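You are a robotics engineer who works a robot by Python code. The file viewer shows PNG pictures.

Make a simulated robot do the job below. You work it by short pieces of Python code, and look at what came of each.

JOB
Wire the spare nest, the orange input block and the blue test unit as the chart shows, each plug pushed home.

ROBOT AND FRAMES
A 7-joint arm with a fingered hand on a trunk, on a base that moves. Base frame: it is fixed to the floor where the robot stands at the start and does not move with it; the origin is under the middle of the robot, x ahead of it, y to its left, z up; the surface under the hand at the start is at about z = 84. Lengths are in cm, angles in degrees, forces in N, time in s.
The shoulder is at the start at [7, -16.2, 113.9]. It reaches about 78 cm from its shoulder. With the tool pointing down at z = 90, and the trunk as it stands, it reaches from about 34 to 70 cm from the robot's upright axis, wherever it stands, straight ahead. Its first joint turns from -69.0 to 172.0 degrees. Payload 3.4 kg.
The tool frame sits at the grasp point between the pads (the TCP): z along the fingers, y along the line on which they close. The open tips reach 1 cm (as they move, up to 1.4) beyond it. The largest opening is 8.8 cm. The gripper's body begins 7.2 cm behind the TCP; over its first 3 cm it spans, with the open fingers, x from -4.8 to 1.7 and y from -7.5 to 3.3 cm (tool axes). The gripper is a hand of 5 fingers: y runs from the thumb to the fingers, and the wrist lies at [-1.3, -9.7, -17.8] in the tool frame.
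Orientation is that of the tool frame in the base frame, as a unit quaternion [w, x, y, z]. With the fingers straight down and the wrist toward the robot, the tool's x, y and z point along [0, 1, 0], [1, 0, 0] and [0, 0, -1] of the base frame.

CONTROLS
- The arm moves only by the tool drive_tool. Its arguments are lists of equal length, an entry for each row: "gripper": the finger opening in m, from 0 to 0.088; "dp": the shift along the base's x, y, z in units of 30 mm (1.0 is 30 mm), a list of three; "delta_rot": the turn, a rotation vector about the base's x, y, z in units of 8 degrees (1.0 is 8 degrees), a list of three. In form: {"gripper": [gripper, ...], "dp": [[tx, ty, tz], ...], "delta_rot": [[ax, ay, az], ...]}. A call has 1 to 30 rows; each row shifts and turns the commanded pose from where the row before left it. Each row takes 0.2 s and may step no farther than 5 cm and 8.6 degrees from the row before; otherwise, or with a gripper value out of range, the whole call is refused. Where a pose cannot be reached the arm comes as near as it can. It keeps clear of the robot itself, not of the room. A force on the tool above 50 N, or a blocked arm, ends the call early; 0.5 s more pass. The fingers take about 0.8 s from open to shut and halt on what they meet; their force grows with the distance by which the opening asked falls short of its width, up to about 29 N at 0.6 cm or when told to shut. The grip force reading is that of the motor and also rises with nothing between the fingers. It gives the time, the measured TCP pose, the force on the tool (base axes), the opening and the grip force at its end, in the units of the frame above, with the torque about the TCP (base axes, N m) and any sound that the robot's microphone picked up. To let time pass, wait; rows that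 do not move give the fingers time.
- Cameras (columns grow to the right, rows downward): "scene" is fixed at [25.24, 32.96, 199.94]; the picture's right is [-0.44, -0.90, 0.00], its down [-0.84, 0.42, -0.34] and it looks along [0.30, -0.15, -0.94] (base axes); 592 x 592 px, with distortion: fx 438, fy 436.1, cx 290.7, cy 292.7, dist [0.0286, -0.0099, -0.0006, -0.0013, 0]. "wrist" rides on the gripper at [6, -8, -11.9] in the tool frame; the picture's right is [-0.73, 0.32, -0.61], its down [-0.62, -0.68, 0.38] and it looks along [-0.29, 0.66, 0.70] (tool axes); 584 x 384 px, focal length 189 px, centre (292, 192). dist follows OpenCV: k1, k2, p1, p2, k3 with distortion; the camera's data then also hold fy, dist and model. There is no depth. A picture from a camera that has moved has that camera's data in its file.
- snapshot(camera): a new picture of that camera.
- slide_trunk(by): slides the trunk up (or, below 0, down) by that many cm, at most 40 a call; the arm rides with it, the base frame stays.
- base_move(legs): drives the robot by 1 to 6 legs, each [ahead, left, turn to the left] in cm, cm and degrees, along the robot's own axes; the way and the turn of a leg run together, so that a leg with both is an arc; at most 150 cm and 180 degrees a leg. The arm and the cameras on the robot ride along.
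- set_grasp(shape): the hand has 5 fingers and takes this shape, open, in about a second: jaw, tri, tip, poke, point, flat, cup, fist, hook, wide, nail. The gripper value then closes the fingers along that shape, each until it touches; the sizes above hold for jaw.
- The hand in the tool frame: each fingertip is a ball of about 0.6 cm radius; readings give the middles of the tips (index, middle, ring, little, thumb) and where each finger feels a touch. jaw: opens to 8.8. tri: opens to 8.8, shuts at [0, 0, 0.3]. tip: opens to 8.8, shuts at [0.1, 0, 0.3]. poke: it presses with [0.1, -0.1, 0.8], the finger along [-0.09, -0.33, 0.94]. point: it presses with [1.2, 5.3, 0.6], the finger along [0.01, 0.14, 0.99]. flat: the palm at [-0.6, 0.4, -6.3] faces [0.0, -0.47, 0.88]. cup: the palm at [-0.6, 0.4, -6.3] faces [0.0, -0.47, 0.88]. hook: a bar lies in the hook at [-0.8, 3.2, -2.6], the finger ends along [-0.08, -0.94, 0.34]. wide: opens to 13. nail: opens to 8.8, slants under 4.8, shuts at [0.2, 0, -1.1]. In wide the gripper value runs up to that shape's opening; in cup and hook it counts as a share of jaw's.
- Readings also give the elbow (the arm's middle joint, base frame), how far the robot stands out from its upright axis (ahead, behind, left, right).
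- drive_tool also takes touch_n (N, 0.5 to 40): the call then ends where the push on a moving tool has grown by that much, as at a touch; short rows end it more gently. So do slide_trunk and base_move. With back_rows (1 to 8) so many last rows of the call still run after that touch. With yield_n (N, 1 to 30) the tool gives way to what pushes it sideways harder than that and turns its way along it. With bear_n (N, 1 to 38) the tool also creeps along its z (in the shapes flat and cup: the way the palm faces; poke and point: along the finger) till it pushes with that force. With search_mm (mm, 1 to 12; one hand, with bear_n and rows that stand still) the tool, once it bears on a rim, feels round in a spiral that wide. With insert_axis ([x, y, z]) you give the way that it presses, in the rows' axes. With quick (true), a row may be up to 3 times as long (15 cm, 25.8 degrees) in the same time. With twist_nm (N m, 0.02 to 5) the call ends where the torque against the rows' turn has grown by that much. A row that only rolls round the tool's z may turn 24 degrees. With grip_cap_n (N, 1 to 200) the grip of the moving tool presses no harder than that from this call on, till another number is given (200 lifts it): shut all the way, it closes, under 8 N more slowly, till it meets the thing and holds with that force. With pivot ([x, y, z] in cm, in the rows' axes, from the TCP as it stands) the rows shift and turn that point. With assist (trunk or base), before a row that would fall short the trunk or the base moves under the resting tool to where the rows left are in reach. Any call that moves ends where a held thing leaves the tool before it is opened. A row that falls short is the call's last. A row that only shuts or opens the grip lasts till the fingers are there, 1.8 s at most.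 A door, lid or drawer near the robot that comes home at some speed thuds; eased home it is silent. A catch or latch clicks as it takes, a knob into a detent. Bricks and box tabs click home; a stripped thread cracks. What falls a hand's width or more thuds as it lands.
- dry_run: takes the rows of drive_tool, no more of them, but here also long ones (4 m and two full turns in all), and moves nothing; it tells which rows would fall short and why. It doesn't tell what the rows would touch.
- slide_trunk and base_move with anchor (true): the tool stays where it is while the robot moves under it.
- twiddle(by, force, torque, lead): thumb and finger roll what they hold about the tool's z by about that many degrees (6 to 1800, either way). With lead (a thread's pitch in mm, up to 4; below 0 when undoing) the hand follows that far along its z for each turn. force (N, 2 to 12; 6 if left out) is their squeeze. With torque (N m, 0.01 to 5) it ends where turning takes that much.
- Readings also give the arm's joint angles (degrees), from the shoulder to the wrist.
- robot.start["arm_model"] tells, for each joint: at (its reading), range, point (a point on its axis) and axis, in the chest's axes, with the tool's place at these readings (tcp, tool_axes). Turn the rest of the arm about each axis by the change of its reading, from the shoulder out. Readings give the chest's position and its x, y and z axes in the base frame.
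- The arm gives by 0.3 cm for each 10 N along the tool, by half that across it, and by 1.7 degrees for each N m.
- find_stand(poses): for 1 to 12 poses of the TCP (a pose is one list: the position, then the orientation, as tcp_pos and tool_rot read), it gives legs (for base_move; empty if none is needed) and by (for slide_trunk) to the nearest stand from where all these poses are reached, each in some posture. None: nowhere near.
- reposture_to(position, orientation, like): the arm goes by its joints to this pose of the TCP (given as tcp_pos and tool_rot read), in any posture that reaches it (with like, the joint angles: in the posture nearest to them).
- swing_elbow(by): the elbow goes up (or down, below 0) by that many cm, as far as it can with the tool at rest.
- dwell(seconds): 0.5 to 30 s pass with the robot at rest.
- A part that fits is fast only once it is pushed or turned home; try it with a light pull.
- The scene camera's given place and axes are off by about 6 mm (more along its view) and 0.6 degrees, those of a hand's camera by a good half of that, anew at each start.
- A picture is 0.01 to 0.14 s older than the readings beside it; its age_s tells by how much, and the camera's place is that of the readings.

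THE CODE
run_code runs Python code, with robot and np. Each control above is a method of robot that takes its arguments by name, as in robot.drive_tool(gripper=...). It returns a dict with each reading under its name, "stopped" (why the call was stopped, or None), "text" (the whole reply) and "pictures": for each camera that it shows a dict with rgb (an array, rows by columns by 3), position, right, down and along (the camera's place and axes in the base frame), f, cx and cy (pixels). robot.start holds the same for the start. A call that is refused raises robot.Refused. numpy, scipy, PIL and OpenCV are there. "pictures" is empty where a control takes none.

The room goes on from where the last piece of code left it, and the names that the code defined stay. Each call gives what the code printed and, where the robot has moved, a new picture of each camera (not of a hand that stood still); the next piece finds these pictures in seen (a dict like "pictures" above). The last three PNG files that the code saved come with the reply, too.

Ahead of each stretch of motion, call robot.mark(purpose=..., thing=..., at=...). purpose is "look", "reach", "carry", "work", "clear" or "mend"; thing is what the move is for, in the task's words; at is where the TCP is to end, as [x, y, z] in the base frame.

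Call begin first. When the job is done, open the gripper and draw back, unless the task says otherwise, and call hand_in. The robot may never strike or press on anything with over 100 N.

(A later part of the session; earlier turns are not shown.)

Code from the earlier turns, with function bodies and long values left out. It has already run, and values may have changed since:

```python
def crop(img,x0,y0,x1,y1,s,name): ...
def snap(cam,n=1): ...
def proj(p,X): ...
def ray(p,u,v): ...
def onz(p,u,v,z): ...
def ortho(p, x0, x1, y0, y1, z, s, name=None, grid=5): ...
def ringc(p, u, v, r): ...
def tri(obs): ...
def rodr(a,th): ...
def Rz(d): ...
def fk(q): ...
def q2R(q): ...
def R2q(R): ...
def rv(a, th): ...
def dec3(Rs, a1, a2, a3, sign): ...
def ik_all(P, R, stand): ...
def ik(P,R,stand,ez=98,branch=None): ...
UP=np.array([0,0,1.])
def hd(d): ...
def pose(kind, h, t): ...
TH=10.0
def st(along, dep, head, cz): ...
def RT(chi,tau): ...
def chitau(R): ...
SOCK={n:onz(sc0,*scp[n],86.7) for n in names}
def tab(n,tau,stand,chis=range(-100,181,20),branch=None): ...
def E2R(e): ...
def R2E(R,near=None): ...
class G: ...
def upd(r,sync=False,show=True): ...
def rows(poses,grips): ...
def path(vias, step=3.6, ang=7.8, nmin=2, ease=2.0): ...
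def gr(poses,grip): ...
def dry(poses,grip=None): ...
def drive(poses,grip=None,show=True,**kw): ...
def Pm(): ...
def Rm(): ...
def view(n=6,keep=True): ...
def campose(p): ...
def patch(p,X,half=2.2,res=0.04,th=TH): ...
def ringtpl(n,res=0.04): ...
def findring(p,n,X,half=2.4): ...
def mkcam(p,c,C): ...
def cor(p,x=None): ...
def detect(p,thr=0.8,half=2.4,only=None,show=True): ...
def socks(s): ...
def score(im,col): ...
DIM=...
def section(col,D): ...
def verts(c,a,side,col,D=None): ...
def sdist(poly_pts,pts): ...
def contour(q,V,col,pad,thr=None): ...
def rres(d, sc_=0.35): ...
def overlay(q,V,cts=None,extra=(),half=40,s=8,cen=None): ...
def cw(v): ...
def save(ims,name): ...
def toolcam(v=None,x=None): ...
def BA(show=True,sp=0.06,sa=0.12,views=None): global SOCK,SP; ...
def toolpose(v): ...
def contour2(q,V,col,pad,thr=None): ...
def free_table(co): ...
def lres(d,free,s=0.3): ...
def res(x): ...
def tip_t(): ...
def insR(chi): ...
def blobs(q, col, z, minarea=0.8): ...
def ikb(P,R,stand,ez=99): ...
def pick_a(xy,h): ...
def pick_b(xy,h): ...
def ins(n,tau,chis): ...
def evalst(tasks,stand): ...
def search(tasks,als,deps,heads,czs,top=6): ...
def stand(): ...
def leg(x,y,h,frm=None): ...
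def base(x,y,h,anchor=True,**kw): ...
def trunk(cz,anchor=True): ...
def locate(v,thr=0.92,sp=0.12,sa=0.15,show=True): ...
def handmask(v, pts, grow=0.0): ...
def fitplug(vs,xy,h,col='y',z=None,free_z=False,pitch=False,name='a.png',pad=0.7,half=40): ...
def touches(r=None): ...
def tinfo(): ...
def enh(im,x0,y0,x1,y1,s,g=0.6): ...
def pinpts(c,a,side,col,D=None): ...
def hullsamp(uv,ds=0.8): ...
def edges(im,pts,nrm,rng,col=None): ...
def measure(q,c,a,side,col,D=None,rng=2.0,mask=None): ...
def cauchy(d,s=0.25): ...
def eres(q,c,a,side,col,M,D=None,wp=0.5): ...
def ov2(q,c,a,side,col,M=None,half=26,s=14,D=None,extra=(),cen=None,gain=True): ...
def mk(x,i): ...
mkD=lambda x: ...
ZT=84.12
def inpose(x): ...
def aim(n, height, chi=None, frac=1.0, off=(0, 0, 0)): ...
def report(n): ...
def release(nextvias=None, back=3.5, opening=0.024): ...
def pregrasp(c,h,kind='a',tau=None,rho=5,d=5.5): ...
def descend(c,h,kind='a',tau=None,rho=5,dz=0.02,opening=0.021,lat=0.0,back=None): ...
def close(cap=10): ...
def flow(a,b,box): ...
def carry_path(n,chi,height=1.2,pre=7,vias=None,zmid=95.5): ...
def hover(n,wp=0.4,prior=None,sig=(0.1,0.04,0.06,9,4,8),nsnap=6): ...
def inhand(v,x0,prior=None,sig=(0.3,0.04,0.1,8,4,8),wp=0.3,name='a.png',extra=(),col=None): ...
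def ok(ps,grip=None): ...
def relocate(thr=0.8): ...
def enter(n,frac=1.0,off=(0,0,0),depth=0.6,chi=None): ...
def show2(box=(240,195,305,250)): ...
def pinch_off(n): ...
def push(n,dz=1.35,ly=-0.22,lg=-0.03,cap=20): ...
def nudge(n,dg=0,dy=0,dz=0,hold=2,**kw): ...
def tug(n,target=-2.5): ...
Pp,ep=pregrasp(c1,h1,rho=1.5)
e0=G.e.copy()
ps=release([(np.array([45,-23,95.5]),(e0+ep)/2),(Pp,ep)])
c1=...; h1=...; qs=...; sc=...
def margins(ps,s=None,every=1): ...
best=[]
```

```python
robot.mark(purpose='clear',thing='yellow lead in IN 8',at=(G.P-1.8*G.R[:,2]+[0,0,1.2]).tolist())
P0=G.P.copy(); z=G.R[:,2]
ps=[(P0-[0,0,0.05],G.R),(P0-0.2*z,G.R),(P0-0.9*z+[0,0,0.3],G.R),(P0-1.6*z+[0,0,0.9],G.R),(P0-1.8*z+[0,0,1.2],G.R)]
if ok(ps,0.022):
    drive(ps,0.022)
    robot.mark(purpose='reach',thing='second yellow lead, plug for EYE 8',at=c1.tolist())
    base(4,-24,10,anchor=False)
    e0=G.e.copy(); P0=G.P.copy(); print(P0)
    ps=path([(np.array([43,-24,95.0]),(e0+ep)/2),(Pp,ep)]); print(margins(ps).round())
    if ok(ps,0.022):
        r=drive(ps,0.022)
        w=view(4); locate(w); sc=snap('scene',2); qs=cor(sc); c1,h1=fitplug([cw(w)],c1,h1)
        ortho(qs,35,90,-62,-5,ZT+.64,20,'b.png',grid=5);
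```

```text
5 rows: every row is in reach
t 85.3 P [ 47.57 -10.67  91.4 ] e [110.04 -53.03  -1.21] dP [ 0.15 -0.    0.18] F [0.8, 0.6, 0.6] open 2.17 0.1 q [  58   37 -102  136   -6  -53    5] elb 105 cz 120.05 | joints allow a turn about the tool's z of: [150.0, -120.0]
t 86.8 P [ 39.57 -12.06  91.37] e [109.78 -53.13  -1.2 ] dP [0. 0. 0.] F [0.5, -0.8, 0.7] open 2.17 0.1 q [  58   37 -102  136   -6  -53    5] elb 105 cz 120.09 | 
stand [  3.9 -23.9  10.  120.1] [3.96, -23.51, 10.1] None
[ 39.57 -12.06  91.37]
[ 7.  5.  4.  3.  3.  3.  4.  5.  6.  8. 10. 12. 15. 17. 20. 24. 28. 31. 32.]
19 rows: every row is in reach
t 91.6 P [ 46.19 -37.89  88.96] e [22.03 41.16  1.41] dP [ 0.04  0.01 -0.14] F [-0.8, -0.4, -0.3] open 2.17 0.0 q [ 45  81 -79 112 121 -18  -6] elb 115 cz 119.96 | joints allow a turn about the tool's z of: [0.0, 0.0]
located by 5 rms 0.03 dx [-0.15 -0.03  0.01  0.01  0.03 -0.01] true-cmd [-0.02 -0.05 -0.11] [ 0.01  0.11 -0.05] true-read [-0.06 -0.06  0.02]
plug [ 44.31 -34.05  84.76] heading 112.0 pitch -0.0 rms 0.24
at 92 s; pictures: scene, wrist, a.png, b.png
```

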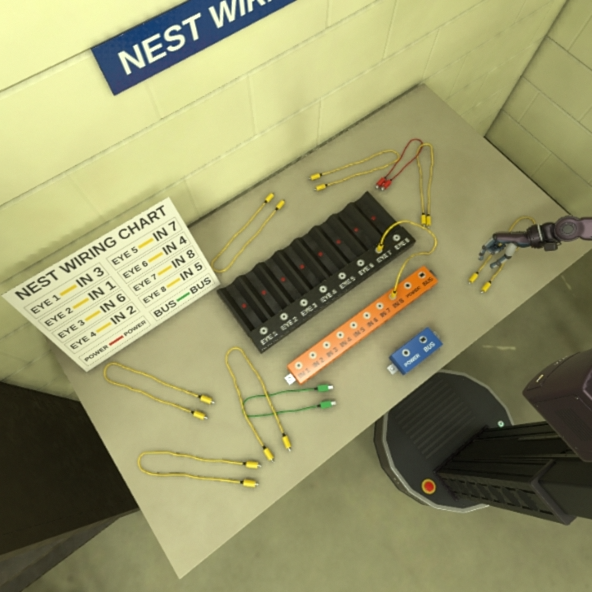

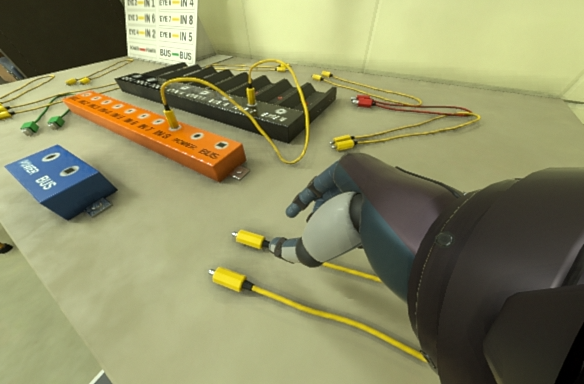

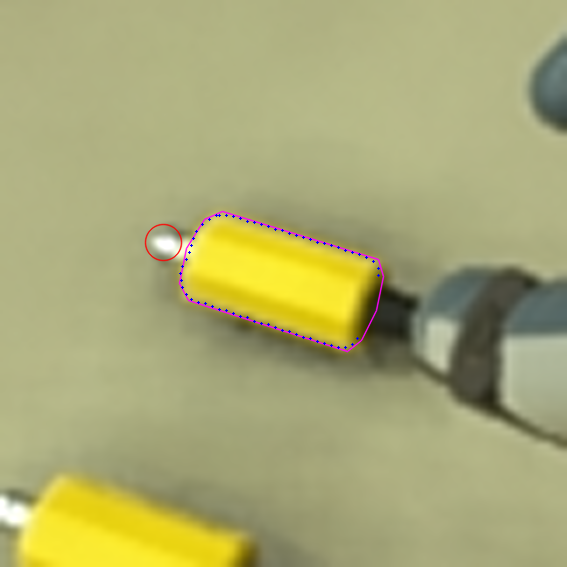

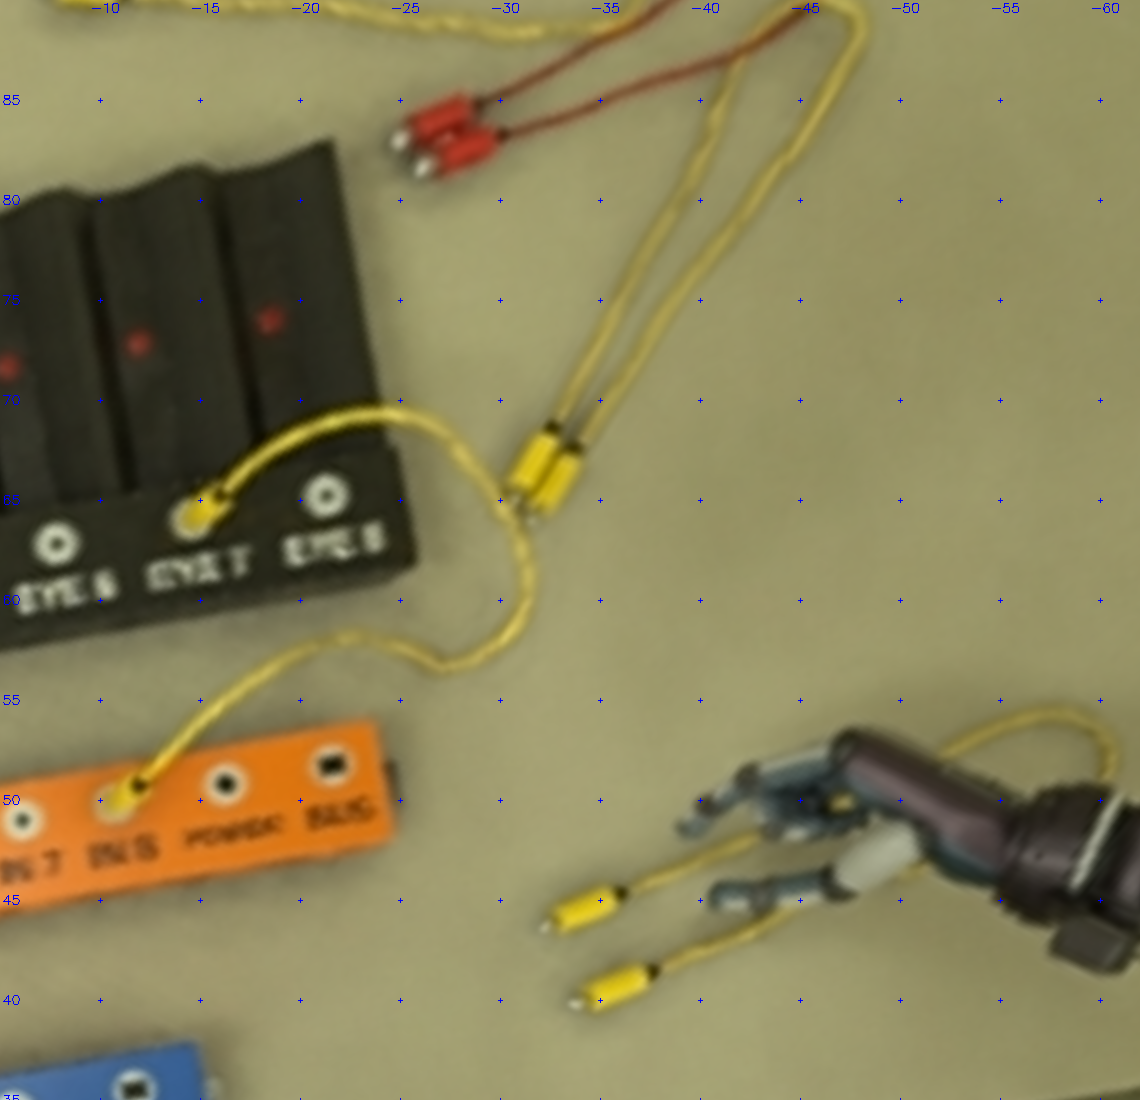

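```python
descend(c1,h1,rho=1.5,dz=0.06)
close(10)
```

```text
target [ 44.51 -34.44  85.01]
t 93.7 P [ 44.61 -34.48  85.1 ] e [22.18 41.16  1.35] dP [ 0.08 -0.08 -0.02] F [0.6, -0.4, 0.2] open 2.06 0.0 q [ 46  75 -87 113 103 -10  10] elb 113 cz 119.96 | joints allow a turn about the tool's z of: [0.0, 0.0]
 idx [-0.03  1.72  0.42] thumb [ 0.01 -1.69  0.28] []
t 95.1 P [ 44.61 -34.53  85.11] e [22.18 41.16  1.35] dP [ 0.08 -0.13 -0.01] F [0.6, 0.6, -0.2] open 0.9 9.6 q [ 46  75 -87 113 103 -10  10] elb 113 cz 119.96 | mean force: [0.13, 0.08, -0.01] / touch: [[0.15, 0.63, 0.39], -, -, -, [0.01, -0.73, 0.34]] / joints allow a turn about the tool's z of: [0.0, 0.0]
 idx [0.35 1.   0.37] touch [0.15 0.63 0.39] rel [-0.2  -0.37  0.02] down 0.14; thumb [ 0.   -1.04  0.2 ] touch [ 0.01 -0.73  0.34] rel [0.01 0.31 0.14] down 0.11; []
in hand [ 0.14 -0.03  0.2  41.53 -8.27  4.64] sd [0.95 0.77] cost 0.18 n 60 tip [ 1.89 -0.37  2.07]
at 95 s; pictures: scene, wrist, a.png
```

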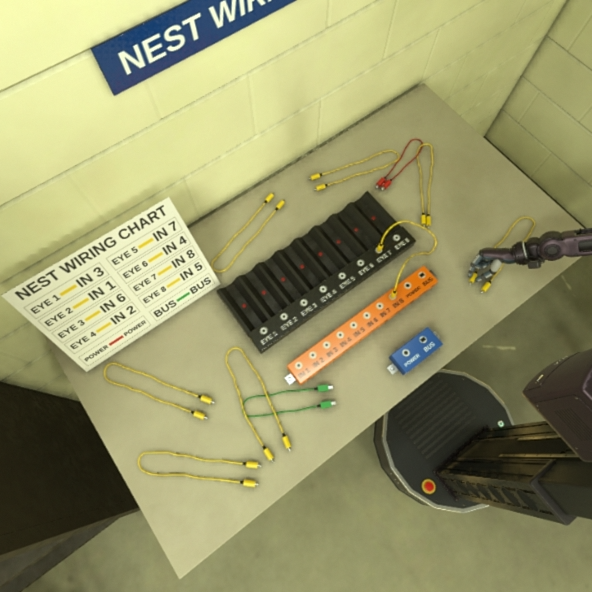

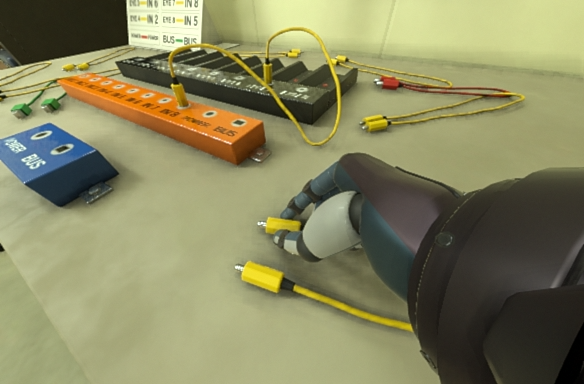

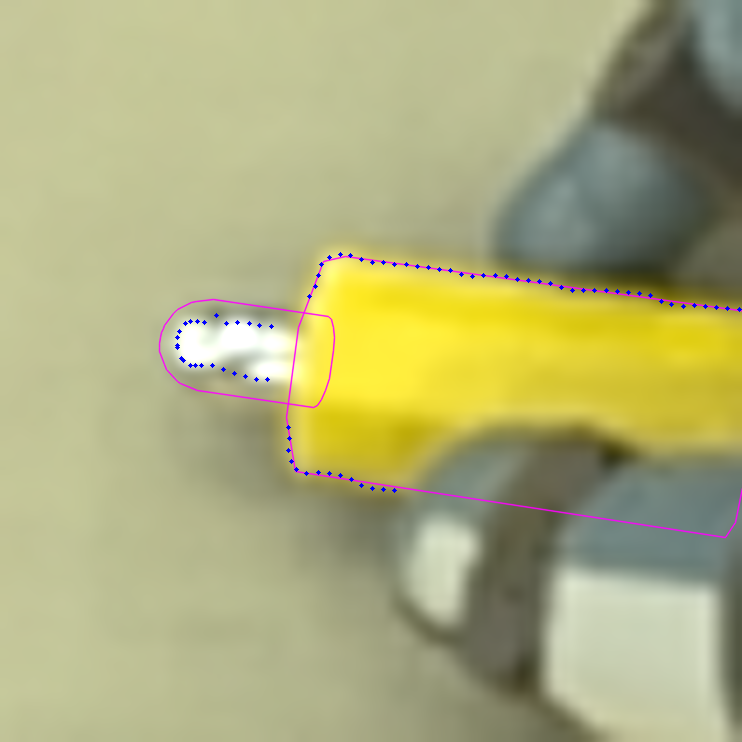

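```python
robot.mark(purpose='mend',thing='second yellow lead, plug for EYE 8',at=(Pm()-[0,0,0.15]).tolist())
P1=G.P.copy()
r=drive([(P1,G.R),(P1-[0,0,0.1],G.R),(P1-[0,0,0.2],G.R),(P1-[0,0,0.2],G.R)],0.018); tinfo()
close(9)
```

```text
t 96.8 P [ 44.6  -34.4   84.98] e [22.06 41.16  1.23] dP [ 0.07 -0.    0.06] F [-0.3, -0.3, 2.1] open 1.78 0.0 q [ 45  75 -86 113 104 -10   9] elb 113 cz 119.97 | touch: [[-0.41, 1.51, 0.99], -, -, -, -] / joints allow a turn about the tool's z of: [0.0, 0.0]
 idx [-0.05  1.41  0.38] touch [-0.41  1.51  0.99] rel [-0.36  0.1   0.61] down 0.70; thumb [ 0.   -1.7   0.25] []
t 98.2 P [ 44.56 -34.39  84.95] e [22.18 41.16  1.35] dP [0.03 0.01 0.03] F [0.3, 0.7, 0.8] open 1.1 3.9 q [ 45  75 -86 113 104 -10   9] elb 113 cz 119.96 | mean force: [0.54, -0.05, 2.49] / touch: [[-0.14, 0.57, 0.55], -, -, -, [-0.02, -0.94, 0.29]] / joints allow a turn about the tool's z of: [0.0, 0.0]
 idx [0.11 0.91 0.23] touch [-0.14  0.57  0.55] rel [-0.25 -0.34  0.32] down 0.40; thumb [ 0.04 -1.31  0.22] touch [-0.02 -0.94  0.29] rel [-0.06  0.37  0.07] down 0.10; []
in hand [ 0.26 -0.03  0.04 41.46 -4.68  8.56] sd [0.96 0.76] cost 0.11 n 61 tip [ 2.   -0.4   1.98]
at 98 s; pictures: scene, wrist, a.png
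```

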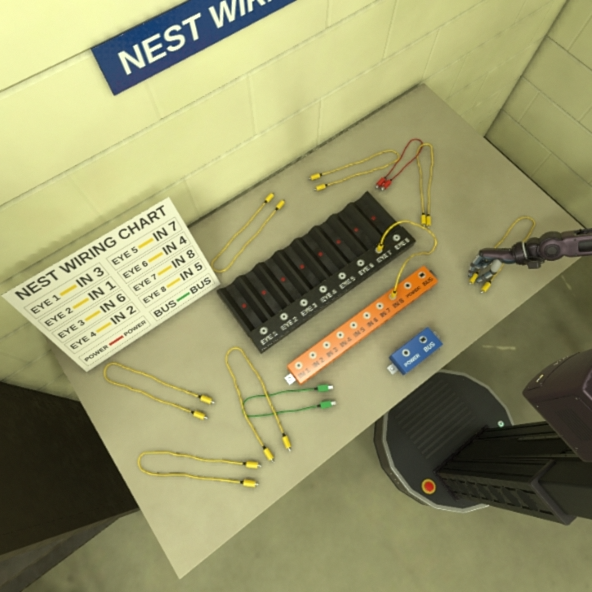

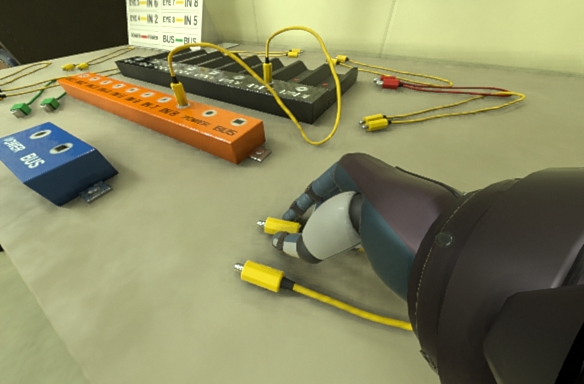

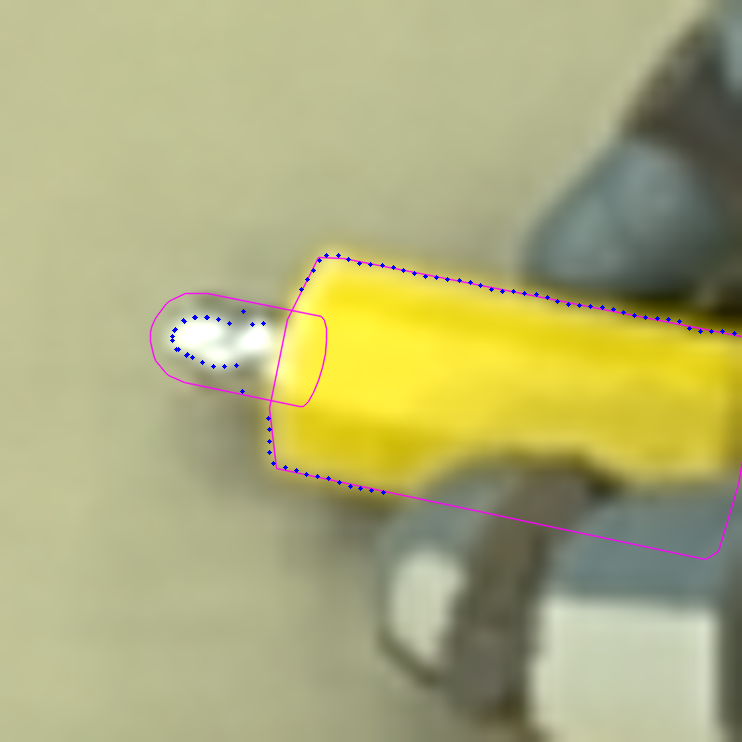

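```python
def lift(cap=10,dxy=(0,0),de=(2,-2,0),h=2.6):
    P1=G.P.copy(); first=[(P1+[0,0,0.08],G.R),(P1+[0,0,0.2],G.R)]; G.P=first[-1][0]
    ps=first+path([(P1+np.r_[dxy,h],G.e+np.array(de))],step=1.2,ease=1); G.P=P1
    r=drive(ps,0.0,grip_cap_n=cap); tinfo()
    G.w=view(2,keep=False); G.x,G.c,G.a,G.side,_=inhand(G.w,G.x,sig=(0.2,0.04,0.15,2.0,4,8),wp=0.0); G.x0=G.x.copy()
    return (not r['stopped']) and r['finger_force']>2 and abs(G.x[2])<0.2
robot.mark(purpose='carry',thing='second yellow lead, plug to EYE 8',at=(SOCK['E8']+[0,0,1.8]).tolist())
if lift(dxy=(0.3,0.2)):
    ps=carry_path('E8',98,pre=5,vias=lambda P0,e0,Ph,ei:[(np.array([53,-28,97.5]),e0+(ei-e0)*0.55),(Ph+[-2.5,-1.5,5.5],e0+(ei-e0)*0.88)])
    if ok(ps):
        r=drive(ps,0.0); tinfo(); hover('E8')
```

```text
t 99.7 P [ 44.84 -34.3   87.5 ] e [23.95 39.13  1.38] dP [ 0.01 -0.1  -0.02] F [-0.8, -0.9, -0.4] open 1.0 4.3 q [ 57  77 -94 116  94 -13  21] elb 114 cz 119.9 | touch: [[0.05, 0.61, 0.39], -, -, -, [0.05, -0.83, 0.3]] / joints allow a turn about the tool's z of: [0.0, 0.0]
 idx [0.15 0.93 0.41] touch [0.05 0.61 0.39] rel [-0.1  -0.32 -0.02] down 0.04; thumb [ 0.02 -1.36  0.29] touch [ 0.05 -0.83  0.3 ] rel [0.03 0.53 0.01] down 0.00; []
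in hand [ 0.13  0.02 -0.04 42.21 -0.38 11.5 ] sd [1.77 1.17] cost 0.23 n 61 tip [ 1.96 -0.17  1.99]
18 rows: every row is in reach
t 104.6 P [ 63.99 -20.01  91.48] e [ 98.21 -52.89  -0.27] dP [ 0.1  -0.14  0.07] F [0.3, -0.2, -0.6] open 1.0 4.2 q [ 68  43 -91  96  31 -20 -20] elb 110 cz 119.94 | touch: [[0.01, 0.62, 0.32], -, -, -, [0.03, -0.76, 0.3]] / joints allow a turn about the tool's z of: [80.0, -30.0]
 idx [0.15 0.93 0.41] touch [0.01 0.62 0.32] rel [-0.14 -0.31 -0.09] down -0.16; thumb [ 0.03 -1.22  0.24] touch [ 0.03 -0.76  0.3 ] rel [0.   0.46 0.06] down 0.03; []
located by 1 rms 0.00 dx [ 0.09  0.06  0.01 -0.03  0.04 -0.01] true-cmd [ 0.08 -0.23  0.  ] [ 0.21 -0.16  0.02] true-read [-0.01 -0.08 -0.07]
in hand [ 0.15 -0.03  0.02 35.07  1.6  10.54] sd [3.   1.93] cost 0.23 n 60 tip [ 2.13 -0.06  1.78]
in hand [ 0.15 -0.03  0.02 35.1   1.64 10.48] sd [2.98 1.91] cost 0.23 n 60 tip [ 2.13 -0.06  1.78]
tip-socket [-0.   -0.02  1.22] lean [-2.21  1.69] camera z 93.8
at 105 s; pictures: scene, wrist, a.png
```

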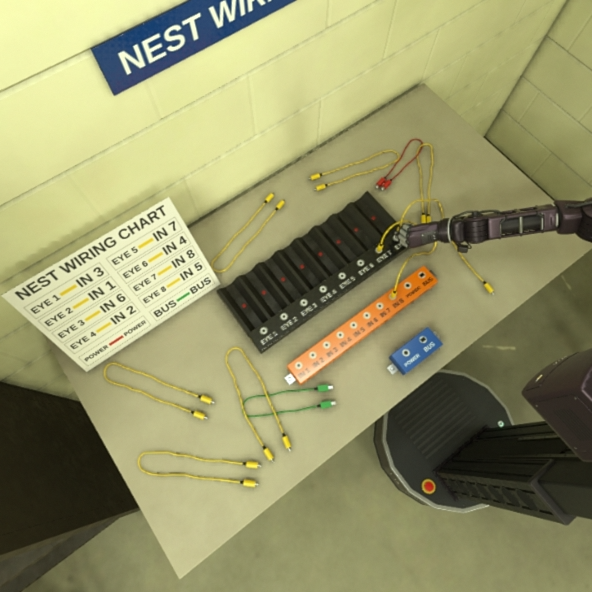

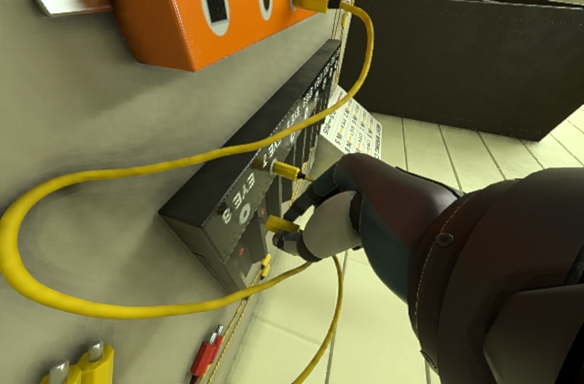

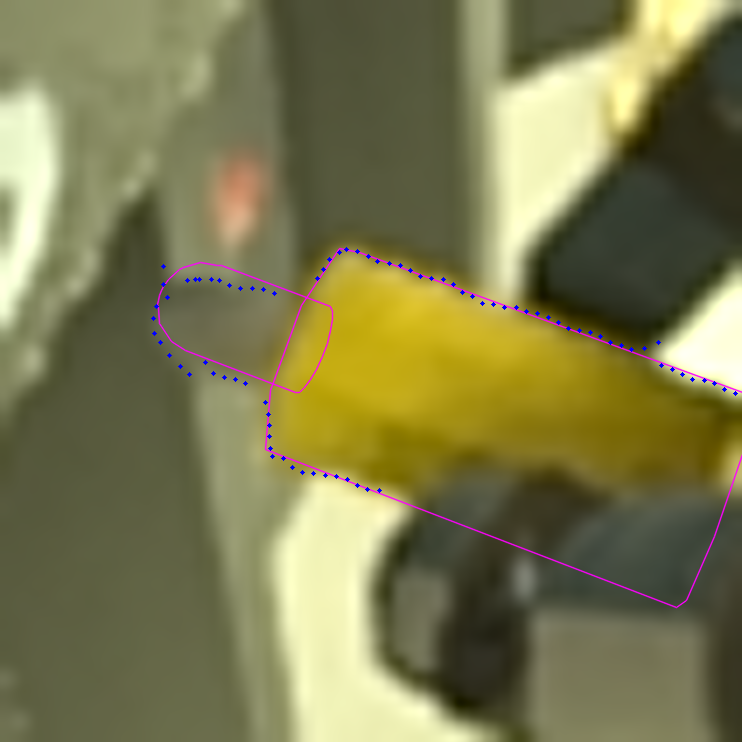

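```python
def push(n,dz=1.7,ly=-0.32,lg=0.05,cap=19):
    P1=G.P.copy(); y=hd(G.e[0]); g=hd(G.e[0]-90); sh=ly*y+lg*g; G.Pin=P1; G.sh=sh
    ks=[0,0.03,0.2,0.45,0.7,0.88,1,1]
    r=drive([(P1-[0,0,dz*k]+sh*min(1,k*1.2),G.R) for k in ks],0.0,grip_cap_n=cap); tinfo(); pinch_off(n)
    G.w2=view(2,keep=False); G.snap='snap' in r['text'] or 'click' in r['text']; return r
G.thing='second yellow lead, plug into EYE 8'
enter('E8'); pinch_off('E8'); save([enh(G.w2['rgb'],240,195,305,250,12,0.8)],'c.png')
if G.tipd[2]<-0.27: push('E8'); show2()
```

```text
tip-socket [-0.   -0.02  1.22] lean [-2.21  1.69] camera z 93.8
t 107.3 P [ 63.83 -19.81  89.94] e [ 98.03 -54.65   1.7 ] dP [0. 0. 0.] F [-0.1, 0.8, 0.5] open 0.83 6.2 q [ 64  42 -89  96  26 -21 -19] elb 109 cz 119.93 | touch: [[0.0, 0.6, 0.38], -, -, -, [-0.03, -0.76, 0.26]] / joints allow a turn about the tool's z of: [80.0, -170.0] / stopped in row 11: the force on the tool changed by as much as was asked; the commanded pose now lies on the row's line, as far along as the tool got
STOPPED: stopped in row 11: the force on the tool changed by as much as was asked; the commanded pose now lies on the row's line, as far along as the tool got
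 idx [-0.08  0.9   0.39] touch [0.   0.6  0.38] rel [ 0.08 -0.3  -0.01] down 0.05; thumb [ 0.03 -1.22  0.24] touch [-0.03 -0.76  0.26] rel [-0.06  0.46  0.02] down -0.02; []
tip at [-0.07  0.09 -0.31]
pinch-socket: g -0.00 y 0.11 z 2.30 force g 0.0 y 0.8 z 0.5
t 108.9 P [ 63.74 -19.79  89.37] e [ 98.39 -55.35   1.29] dP [-0.18  0.33  1.13] F [-1.9, 3.1, 15.8] open 0.73 19.0 q [ 62  41 -88  94  24 -19 -20] elb 108 cz 119.82 | touch: [[0.04, 0.63, 0.48], -, -, -, [-0.39, -0.45, 0.2]] / joints allow a turn about the tool's z of: [80.0, -170.0]
 idx [-0.08  0.9   0.39] touch [0.04 0.63 0.48] rel [ 0.12 -0.27  0.09] down 0.14; thumb [-0.41 -0.9   0.14] touch [-0.39 -0.45  0.2 ] rel [0.02 0.45 0.06] down 0.06; []
pinch-socket: g 0.00 y 0.31 z 1.93 force g -1.4 y 3.3 z 15.8
at 109 s; pictures: scene, wrist, c.png, b.png
```

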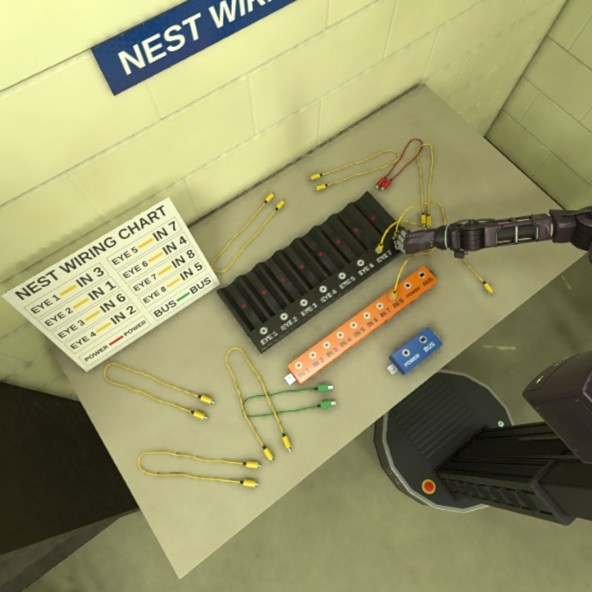

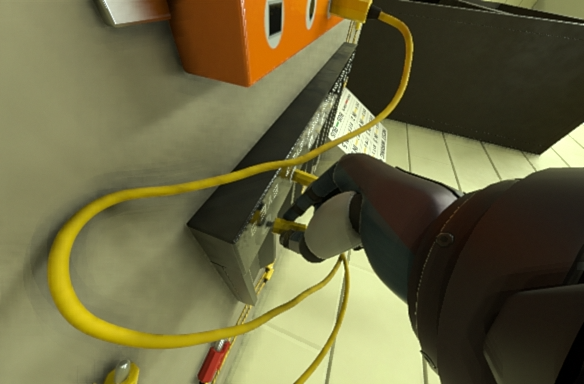

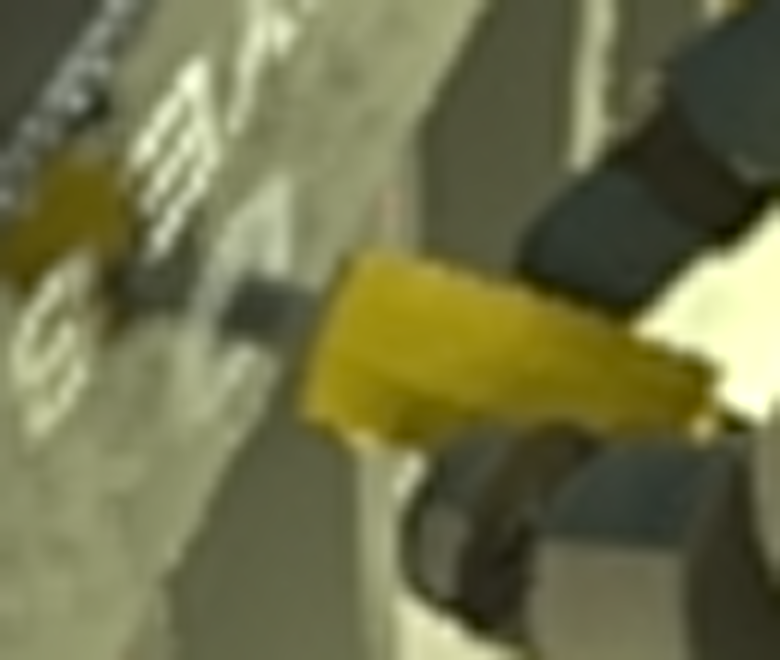

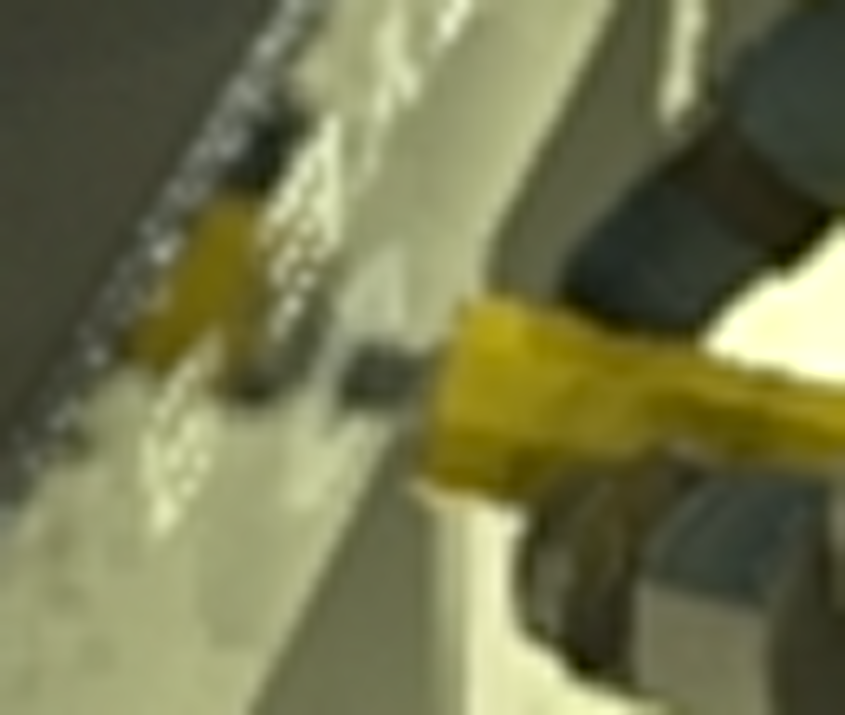

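```python
nudge('E8',dg=-0.08,dy=-0.42,dz=0.0); show2()
```

```text
t 109.9 P [ 63.87 -20.38  88.91] e [ 98.34 -55.09   1.38] dP [-0.03  0.17  0.67] F [-2.2, 2.9, 11.3] open 0.64 19.1 q [ 62  42 -88  94  24 -19 -20] elb 108 cz 119.78 | mean force: [-2.23, 3.02, 12.53] / touch: [[0.02, 0.75, 0.4], -, -, -, [-0.14, -0.51, 0.15]] / joints allow a turn about the tool's z of: [80.0, -170.0] / heard: snap
 idx [-0.01  1.1   0.34] touch [0.02 0.75 0.4 ] rel [ 0.03 -0.35  0.06] down 0.05; thumb [ 0.01 -0.91  0.05] touch [-0.14 -0.51  0.15] rel [-0.15  0.4   0.1 ] down -0.06; []
pinch-socket: g -0.15 y -0.20 z 1.31 force g -1.8 y 3.3 z 12.5
at 110 s; pictures: scene, wrist, b.png
```

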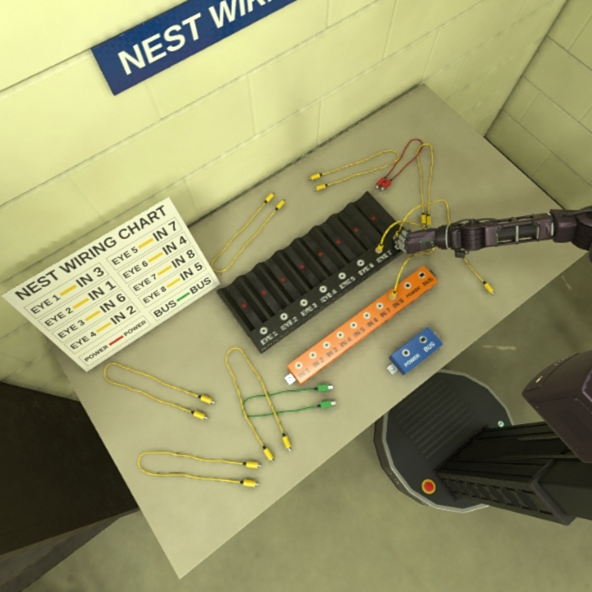

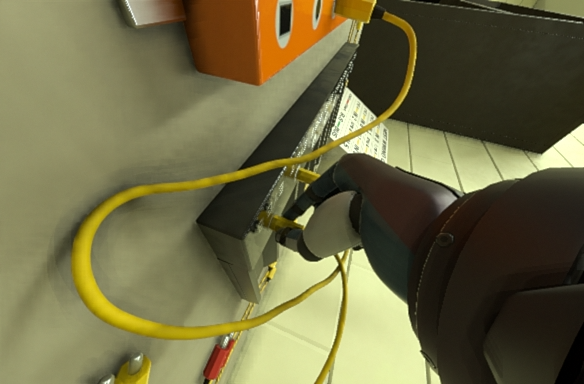

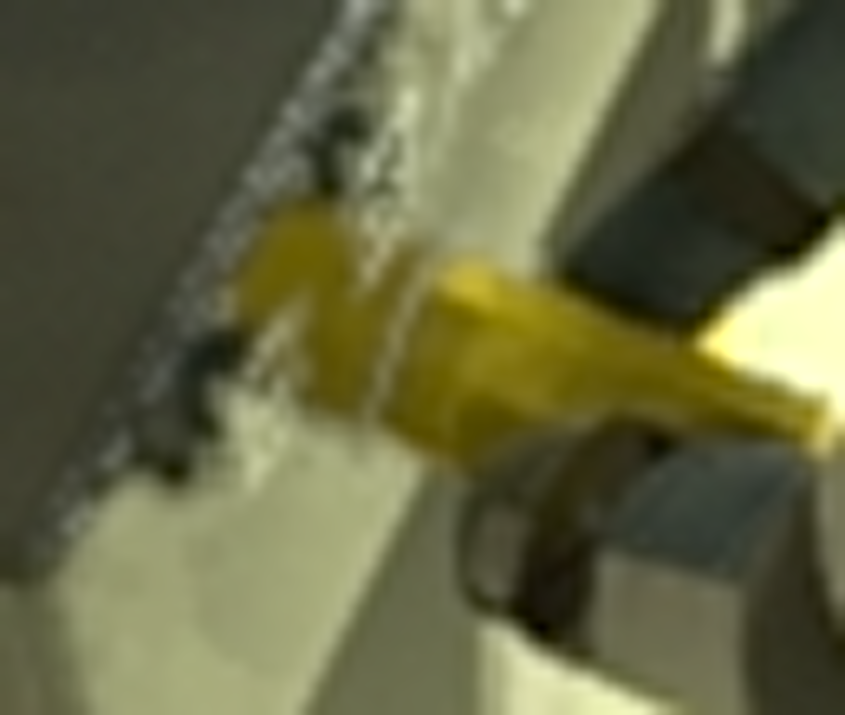

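```python
def tug(n,target=-2.5,cap=12):
    F=np.array(G.r.get('mean force',G.r['wrist_force'])); up=(F[2]-target)/14.0; y=hd(G.e[0]); side=y*(F@y)/11
    P1=G.P.copy(); r=drive([(P1+(side+[0,0,up])*k,G.R) for k in(0.4,0.8,1,1,1)],0.0,grip_cap_n=cap); pinch_off(n); G.w2=view(2,keep=False); return r
tug('E8'); show2()
sc=snap('scene',2); qs=cor(sc)
for b in blobs(qs,'y',ZT+.64):
    if b[0][1]<-20 and b[0][0]<70: print(b)
ortho(qs,30,90,-62,-5,ZT+.64,18,'a.png',grid=5);
```

```text
t 111.3 P [ 63.55 -20.04  89.35] e [ 98.29 -54.57   1.44] dP [-0.31  0.21  0.04] F [-9.2, 0.8, -1.5] open 0.6 5.7 q [ 63  42 -89  95  25 -20 -20] elb 108 cz 119.78 | mean force: [-3.66, 1.35, -1.33] / touch: [[0.24, 0.54, 0.84], -, -, -, [-0.04, -0.49, 0.69]] / joints allow a turn about the tool's z of: [80.0, -170.0]
pinch-socket: g -0.67 y 0.05 z 1.36 force g -3.4 y 1.9 z -1.3
(array([ 66.45, -32.25]), np.float64(-161.02435118409178), np.float64(6.04))
(array([ 40.12, -36.19]), np.float64(-177.831035631819), np.float64(3.4899999999999998))
at 112 s; pictures: scene, wrist, b.png, a.png
```

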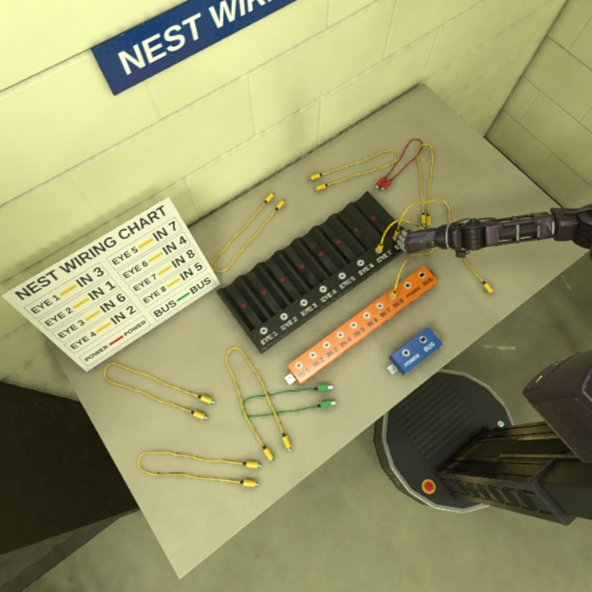

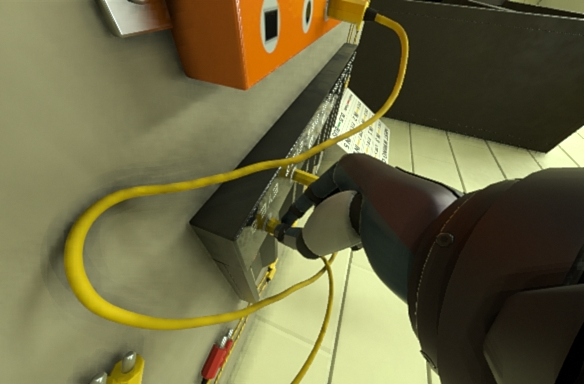

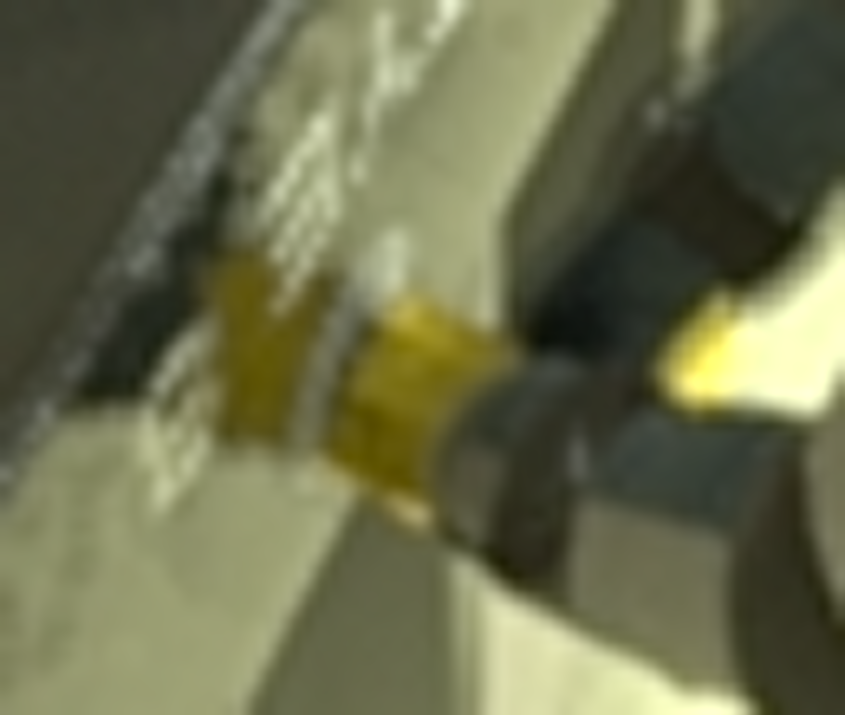

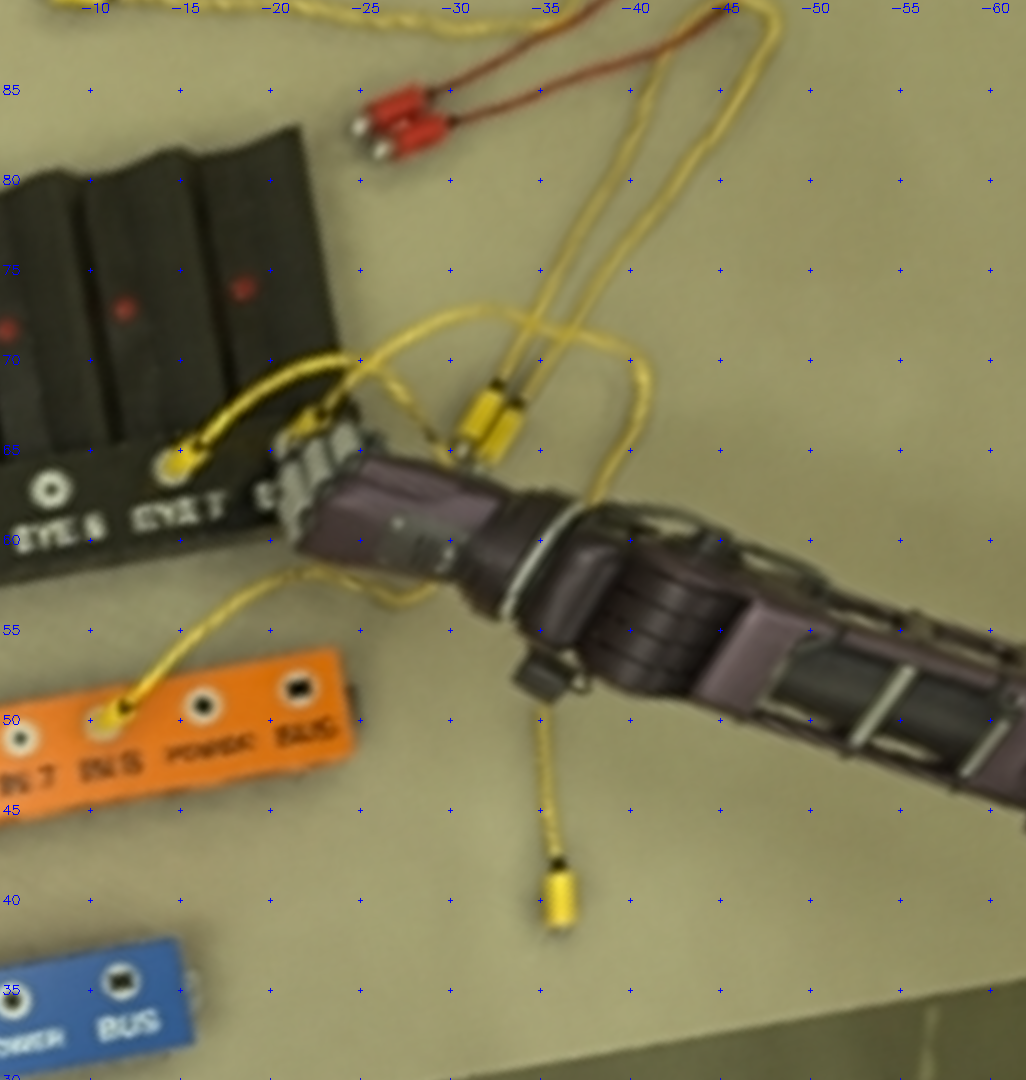

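```python
def letgo(back=2.0,up=1.5,opening=0.022,thing=None):
    P0=G.P.copy(); z=G.R[:,2]; Pe=P0-back*z+[0,0,up]
    robot.mark(purpose='clear',thing=thing or G.thing,at=Pe.tolist())
    ps=[(P0,G.R),(P0+0.08*(Pe-P0),G.R),(P0+0.35*(Pe-P0),G.R),(P0+0.75*(Pe-P0),G.R),(Pe,G.R)]
    return drive(ps,opening)
def seated(v,ns,cols=None,half=22,s=10):
    q=cw(v); ims=[]
    for n in ns:
        col='r' if n[1]=='P' else 'g' if n[1]=='B' else 'y'
        if (SOCK[n]-q['position'])@q['along']<2: continue
        ims.append(ov2(q,SOCK[n]+[0,0,DIM[col]['L']/2],-UP,hd(TH+90),col,None,half=half,s=s))
    return ims
letgo()
w=view(5); locate(w); save(seated(w,['E8','E7']),'a.png')
T={'p':pick_a((40.1,-36.2),182),'I5':ins('I5',-55,(110,))}
for s in[stand(),(8,-30,10,120),(10,-28,20,120),(12,-30,20,120),(8,-24,25,120),(12,-23,10,120)]: print(np.round(s),{k:int(v) for k,v in evalst(T,s).items()})
```

```text
t 114.8 P [ 62.26 -20.39  91.95] e [ 98.24 -54.56   1.54] dP [ 0.02  0.05 -0.02] F [0.1, 0.0, 0.0] open 2.12 0.1 q [ 65  45 -88 102  26 -25 -19] elb 110 cz 119.9 | joints allow a turn about the tool's z of: [90.0, -170.0]
located by 2 rms 0.01 dx [-0.02  0.14  0.08  0.02  0.01 -0.04] true-cmd [-0.01  0.01 -0.03] [ 0.31  0.26 -0.21] true-read [-0.03 -0.05 -0.01]
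[  4. -24.  10. 120.] {'p': 14, 'I5': 32}
[  8 -30  10 120] {'p': 25, 'I5': -90}
[ 10 -28  20 120] {'p': 27, 'I5': 22}
[ 12 -30  20 120] {'p': 31, 'I5': 20}
[  8 -24  25 120] {'p': 22, 'I5': 23}
[ 12 -23  10 120] {'p': 24, 'I5': 22}
at 115 s; pictures: scene, wrist, a.png
```

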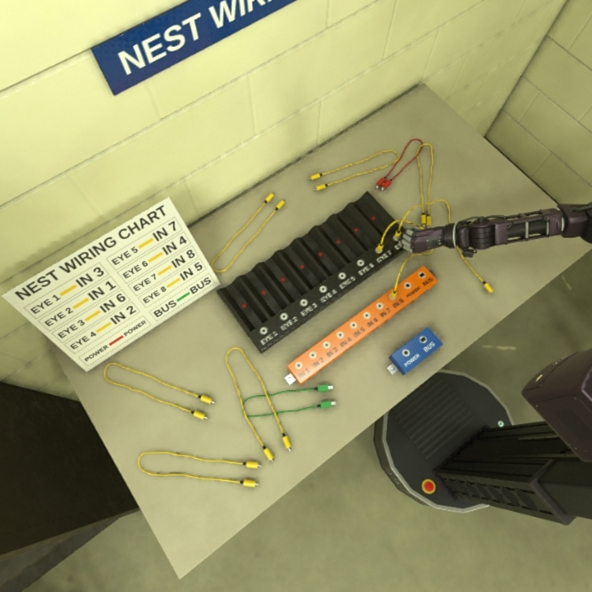

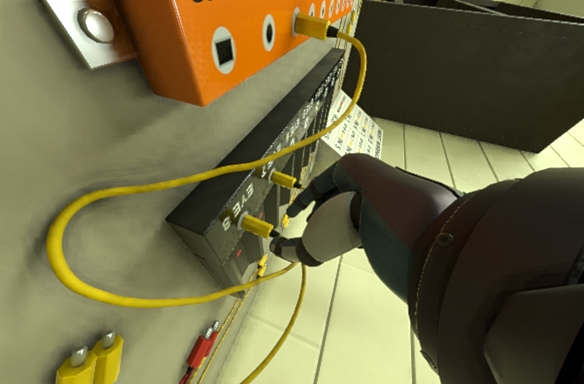

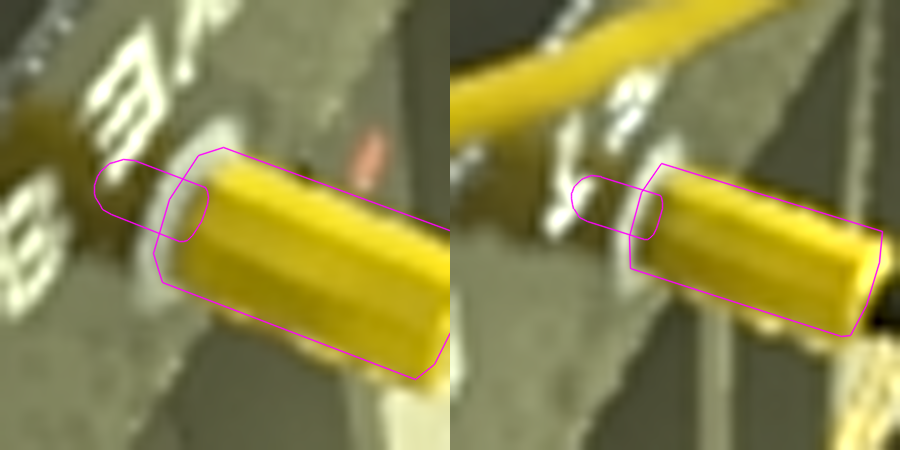

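```python
def reach(c,h,kind='a',thing='',mid=None,rho=1.5,tau=None,opening=0.022,col='y',go=True,d=5.5,zmid=96):
    Pp,ep=pregrasp(c,h,kind,tau,rho,d); e0=G.e.copy(); ep[0]+=360*np.round((e0[0]-ep[0])/360) if abs(ep[0]-e0[0])>230 else 0
    v=mid(G.P,e0,Pp,ep) if mid else [((G.P+Pp)/2*[1,1,0]+[0,0,zmid],(e0+ep)/2)]
    ps=path(v+[(Pp,ep)]); print(margins(ps,every=2).round())
    if not ok(ps,opening) or not go: return None
    robot.mark(purpose='reach',thing=thing,at=[float(t) for t in c]); r=drive(ps,opening)
    w=view(4); G.w=w; locate(w); return fitplug([cw(w)],c,h,col)
sc=snap('scene',2); qs=cor(sc); c1,h1=fitplug([qs],(40.1,-36.2),182,name=None)
o=reach(c1,h1,thing='second yellow lead, plug for IN 5',mid=lambda P0,e0,Pp,ep:[(np.array([54,-27,97.]),e0+(ep-e0)*0.4)])
```

```text
plug [ 39.93 -36.2   84.76] heading 181.8 pitch 0.0 rms 0.19
[40. 34. 33. 36. 32. 25. 16. 10.]
15 rows: every row is in reach
t 118.1 P [ 43.94 -35.79  89.16] e [91.86 40.99  1.38] dP [-0.03  0.14  0.06] F [0.9, 0.2, -0.7] open 2.12 0.1 q [  76   53 -104   81  138  -76  -56] elb 114 cz 119.79 | joints allow a turn about the tool's z of: [150.0, -10.0]
located by 3 rms 0.02 dx [ 0.14  0.04  0.07 -0.08 -0.05  0.  ] true-cmd [-0.02 -0.07  0.04] [-0.13 -0.01  0.  ] true-read [ 0.01 -0.21 -0.02]
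plug [ 39.87 -36.21  84.76] heading 181.4 pitch -0.0 rms 0.33
at 118 s; pictures: scene, wrist, a.png
```

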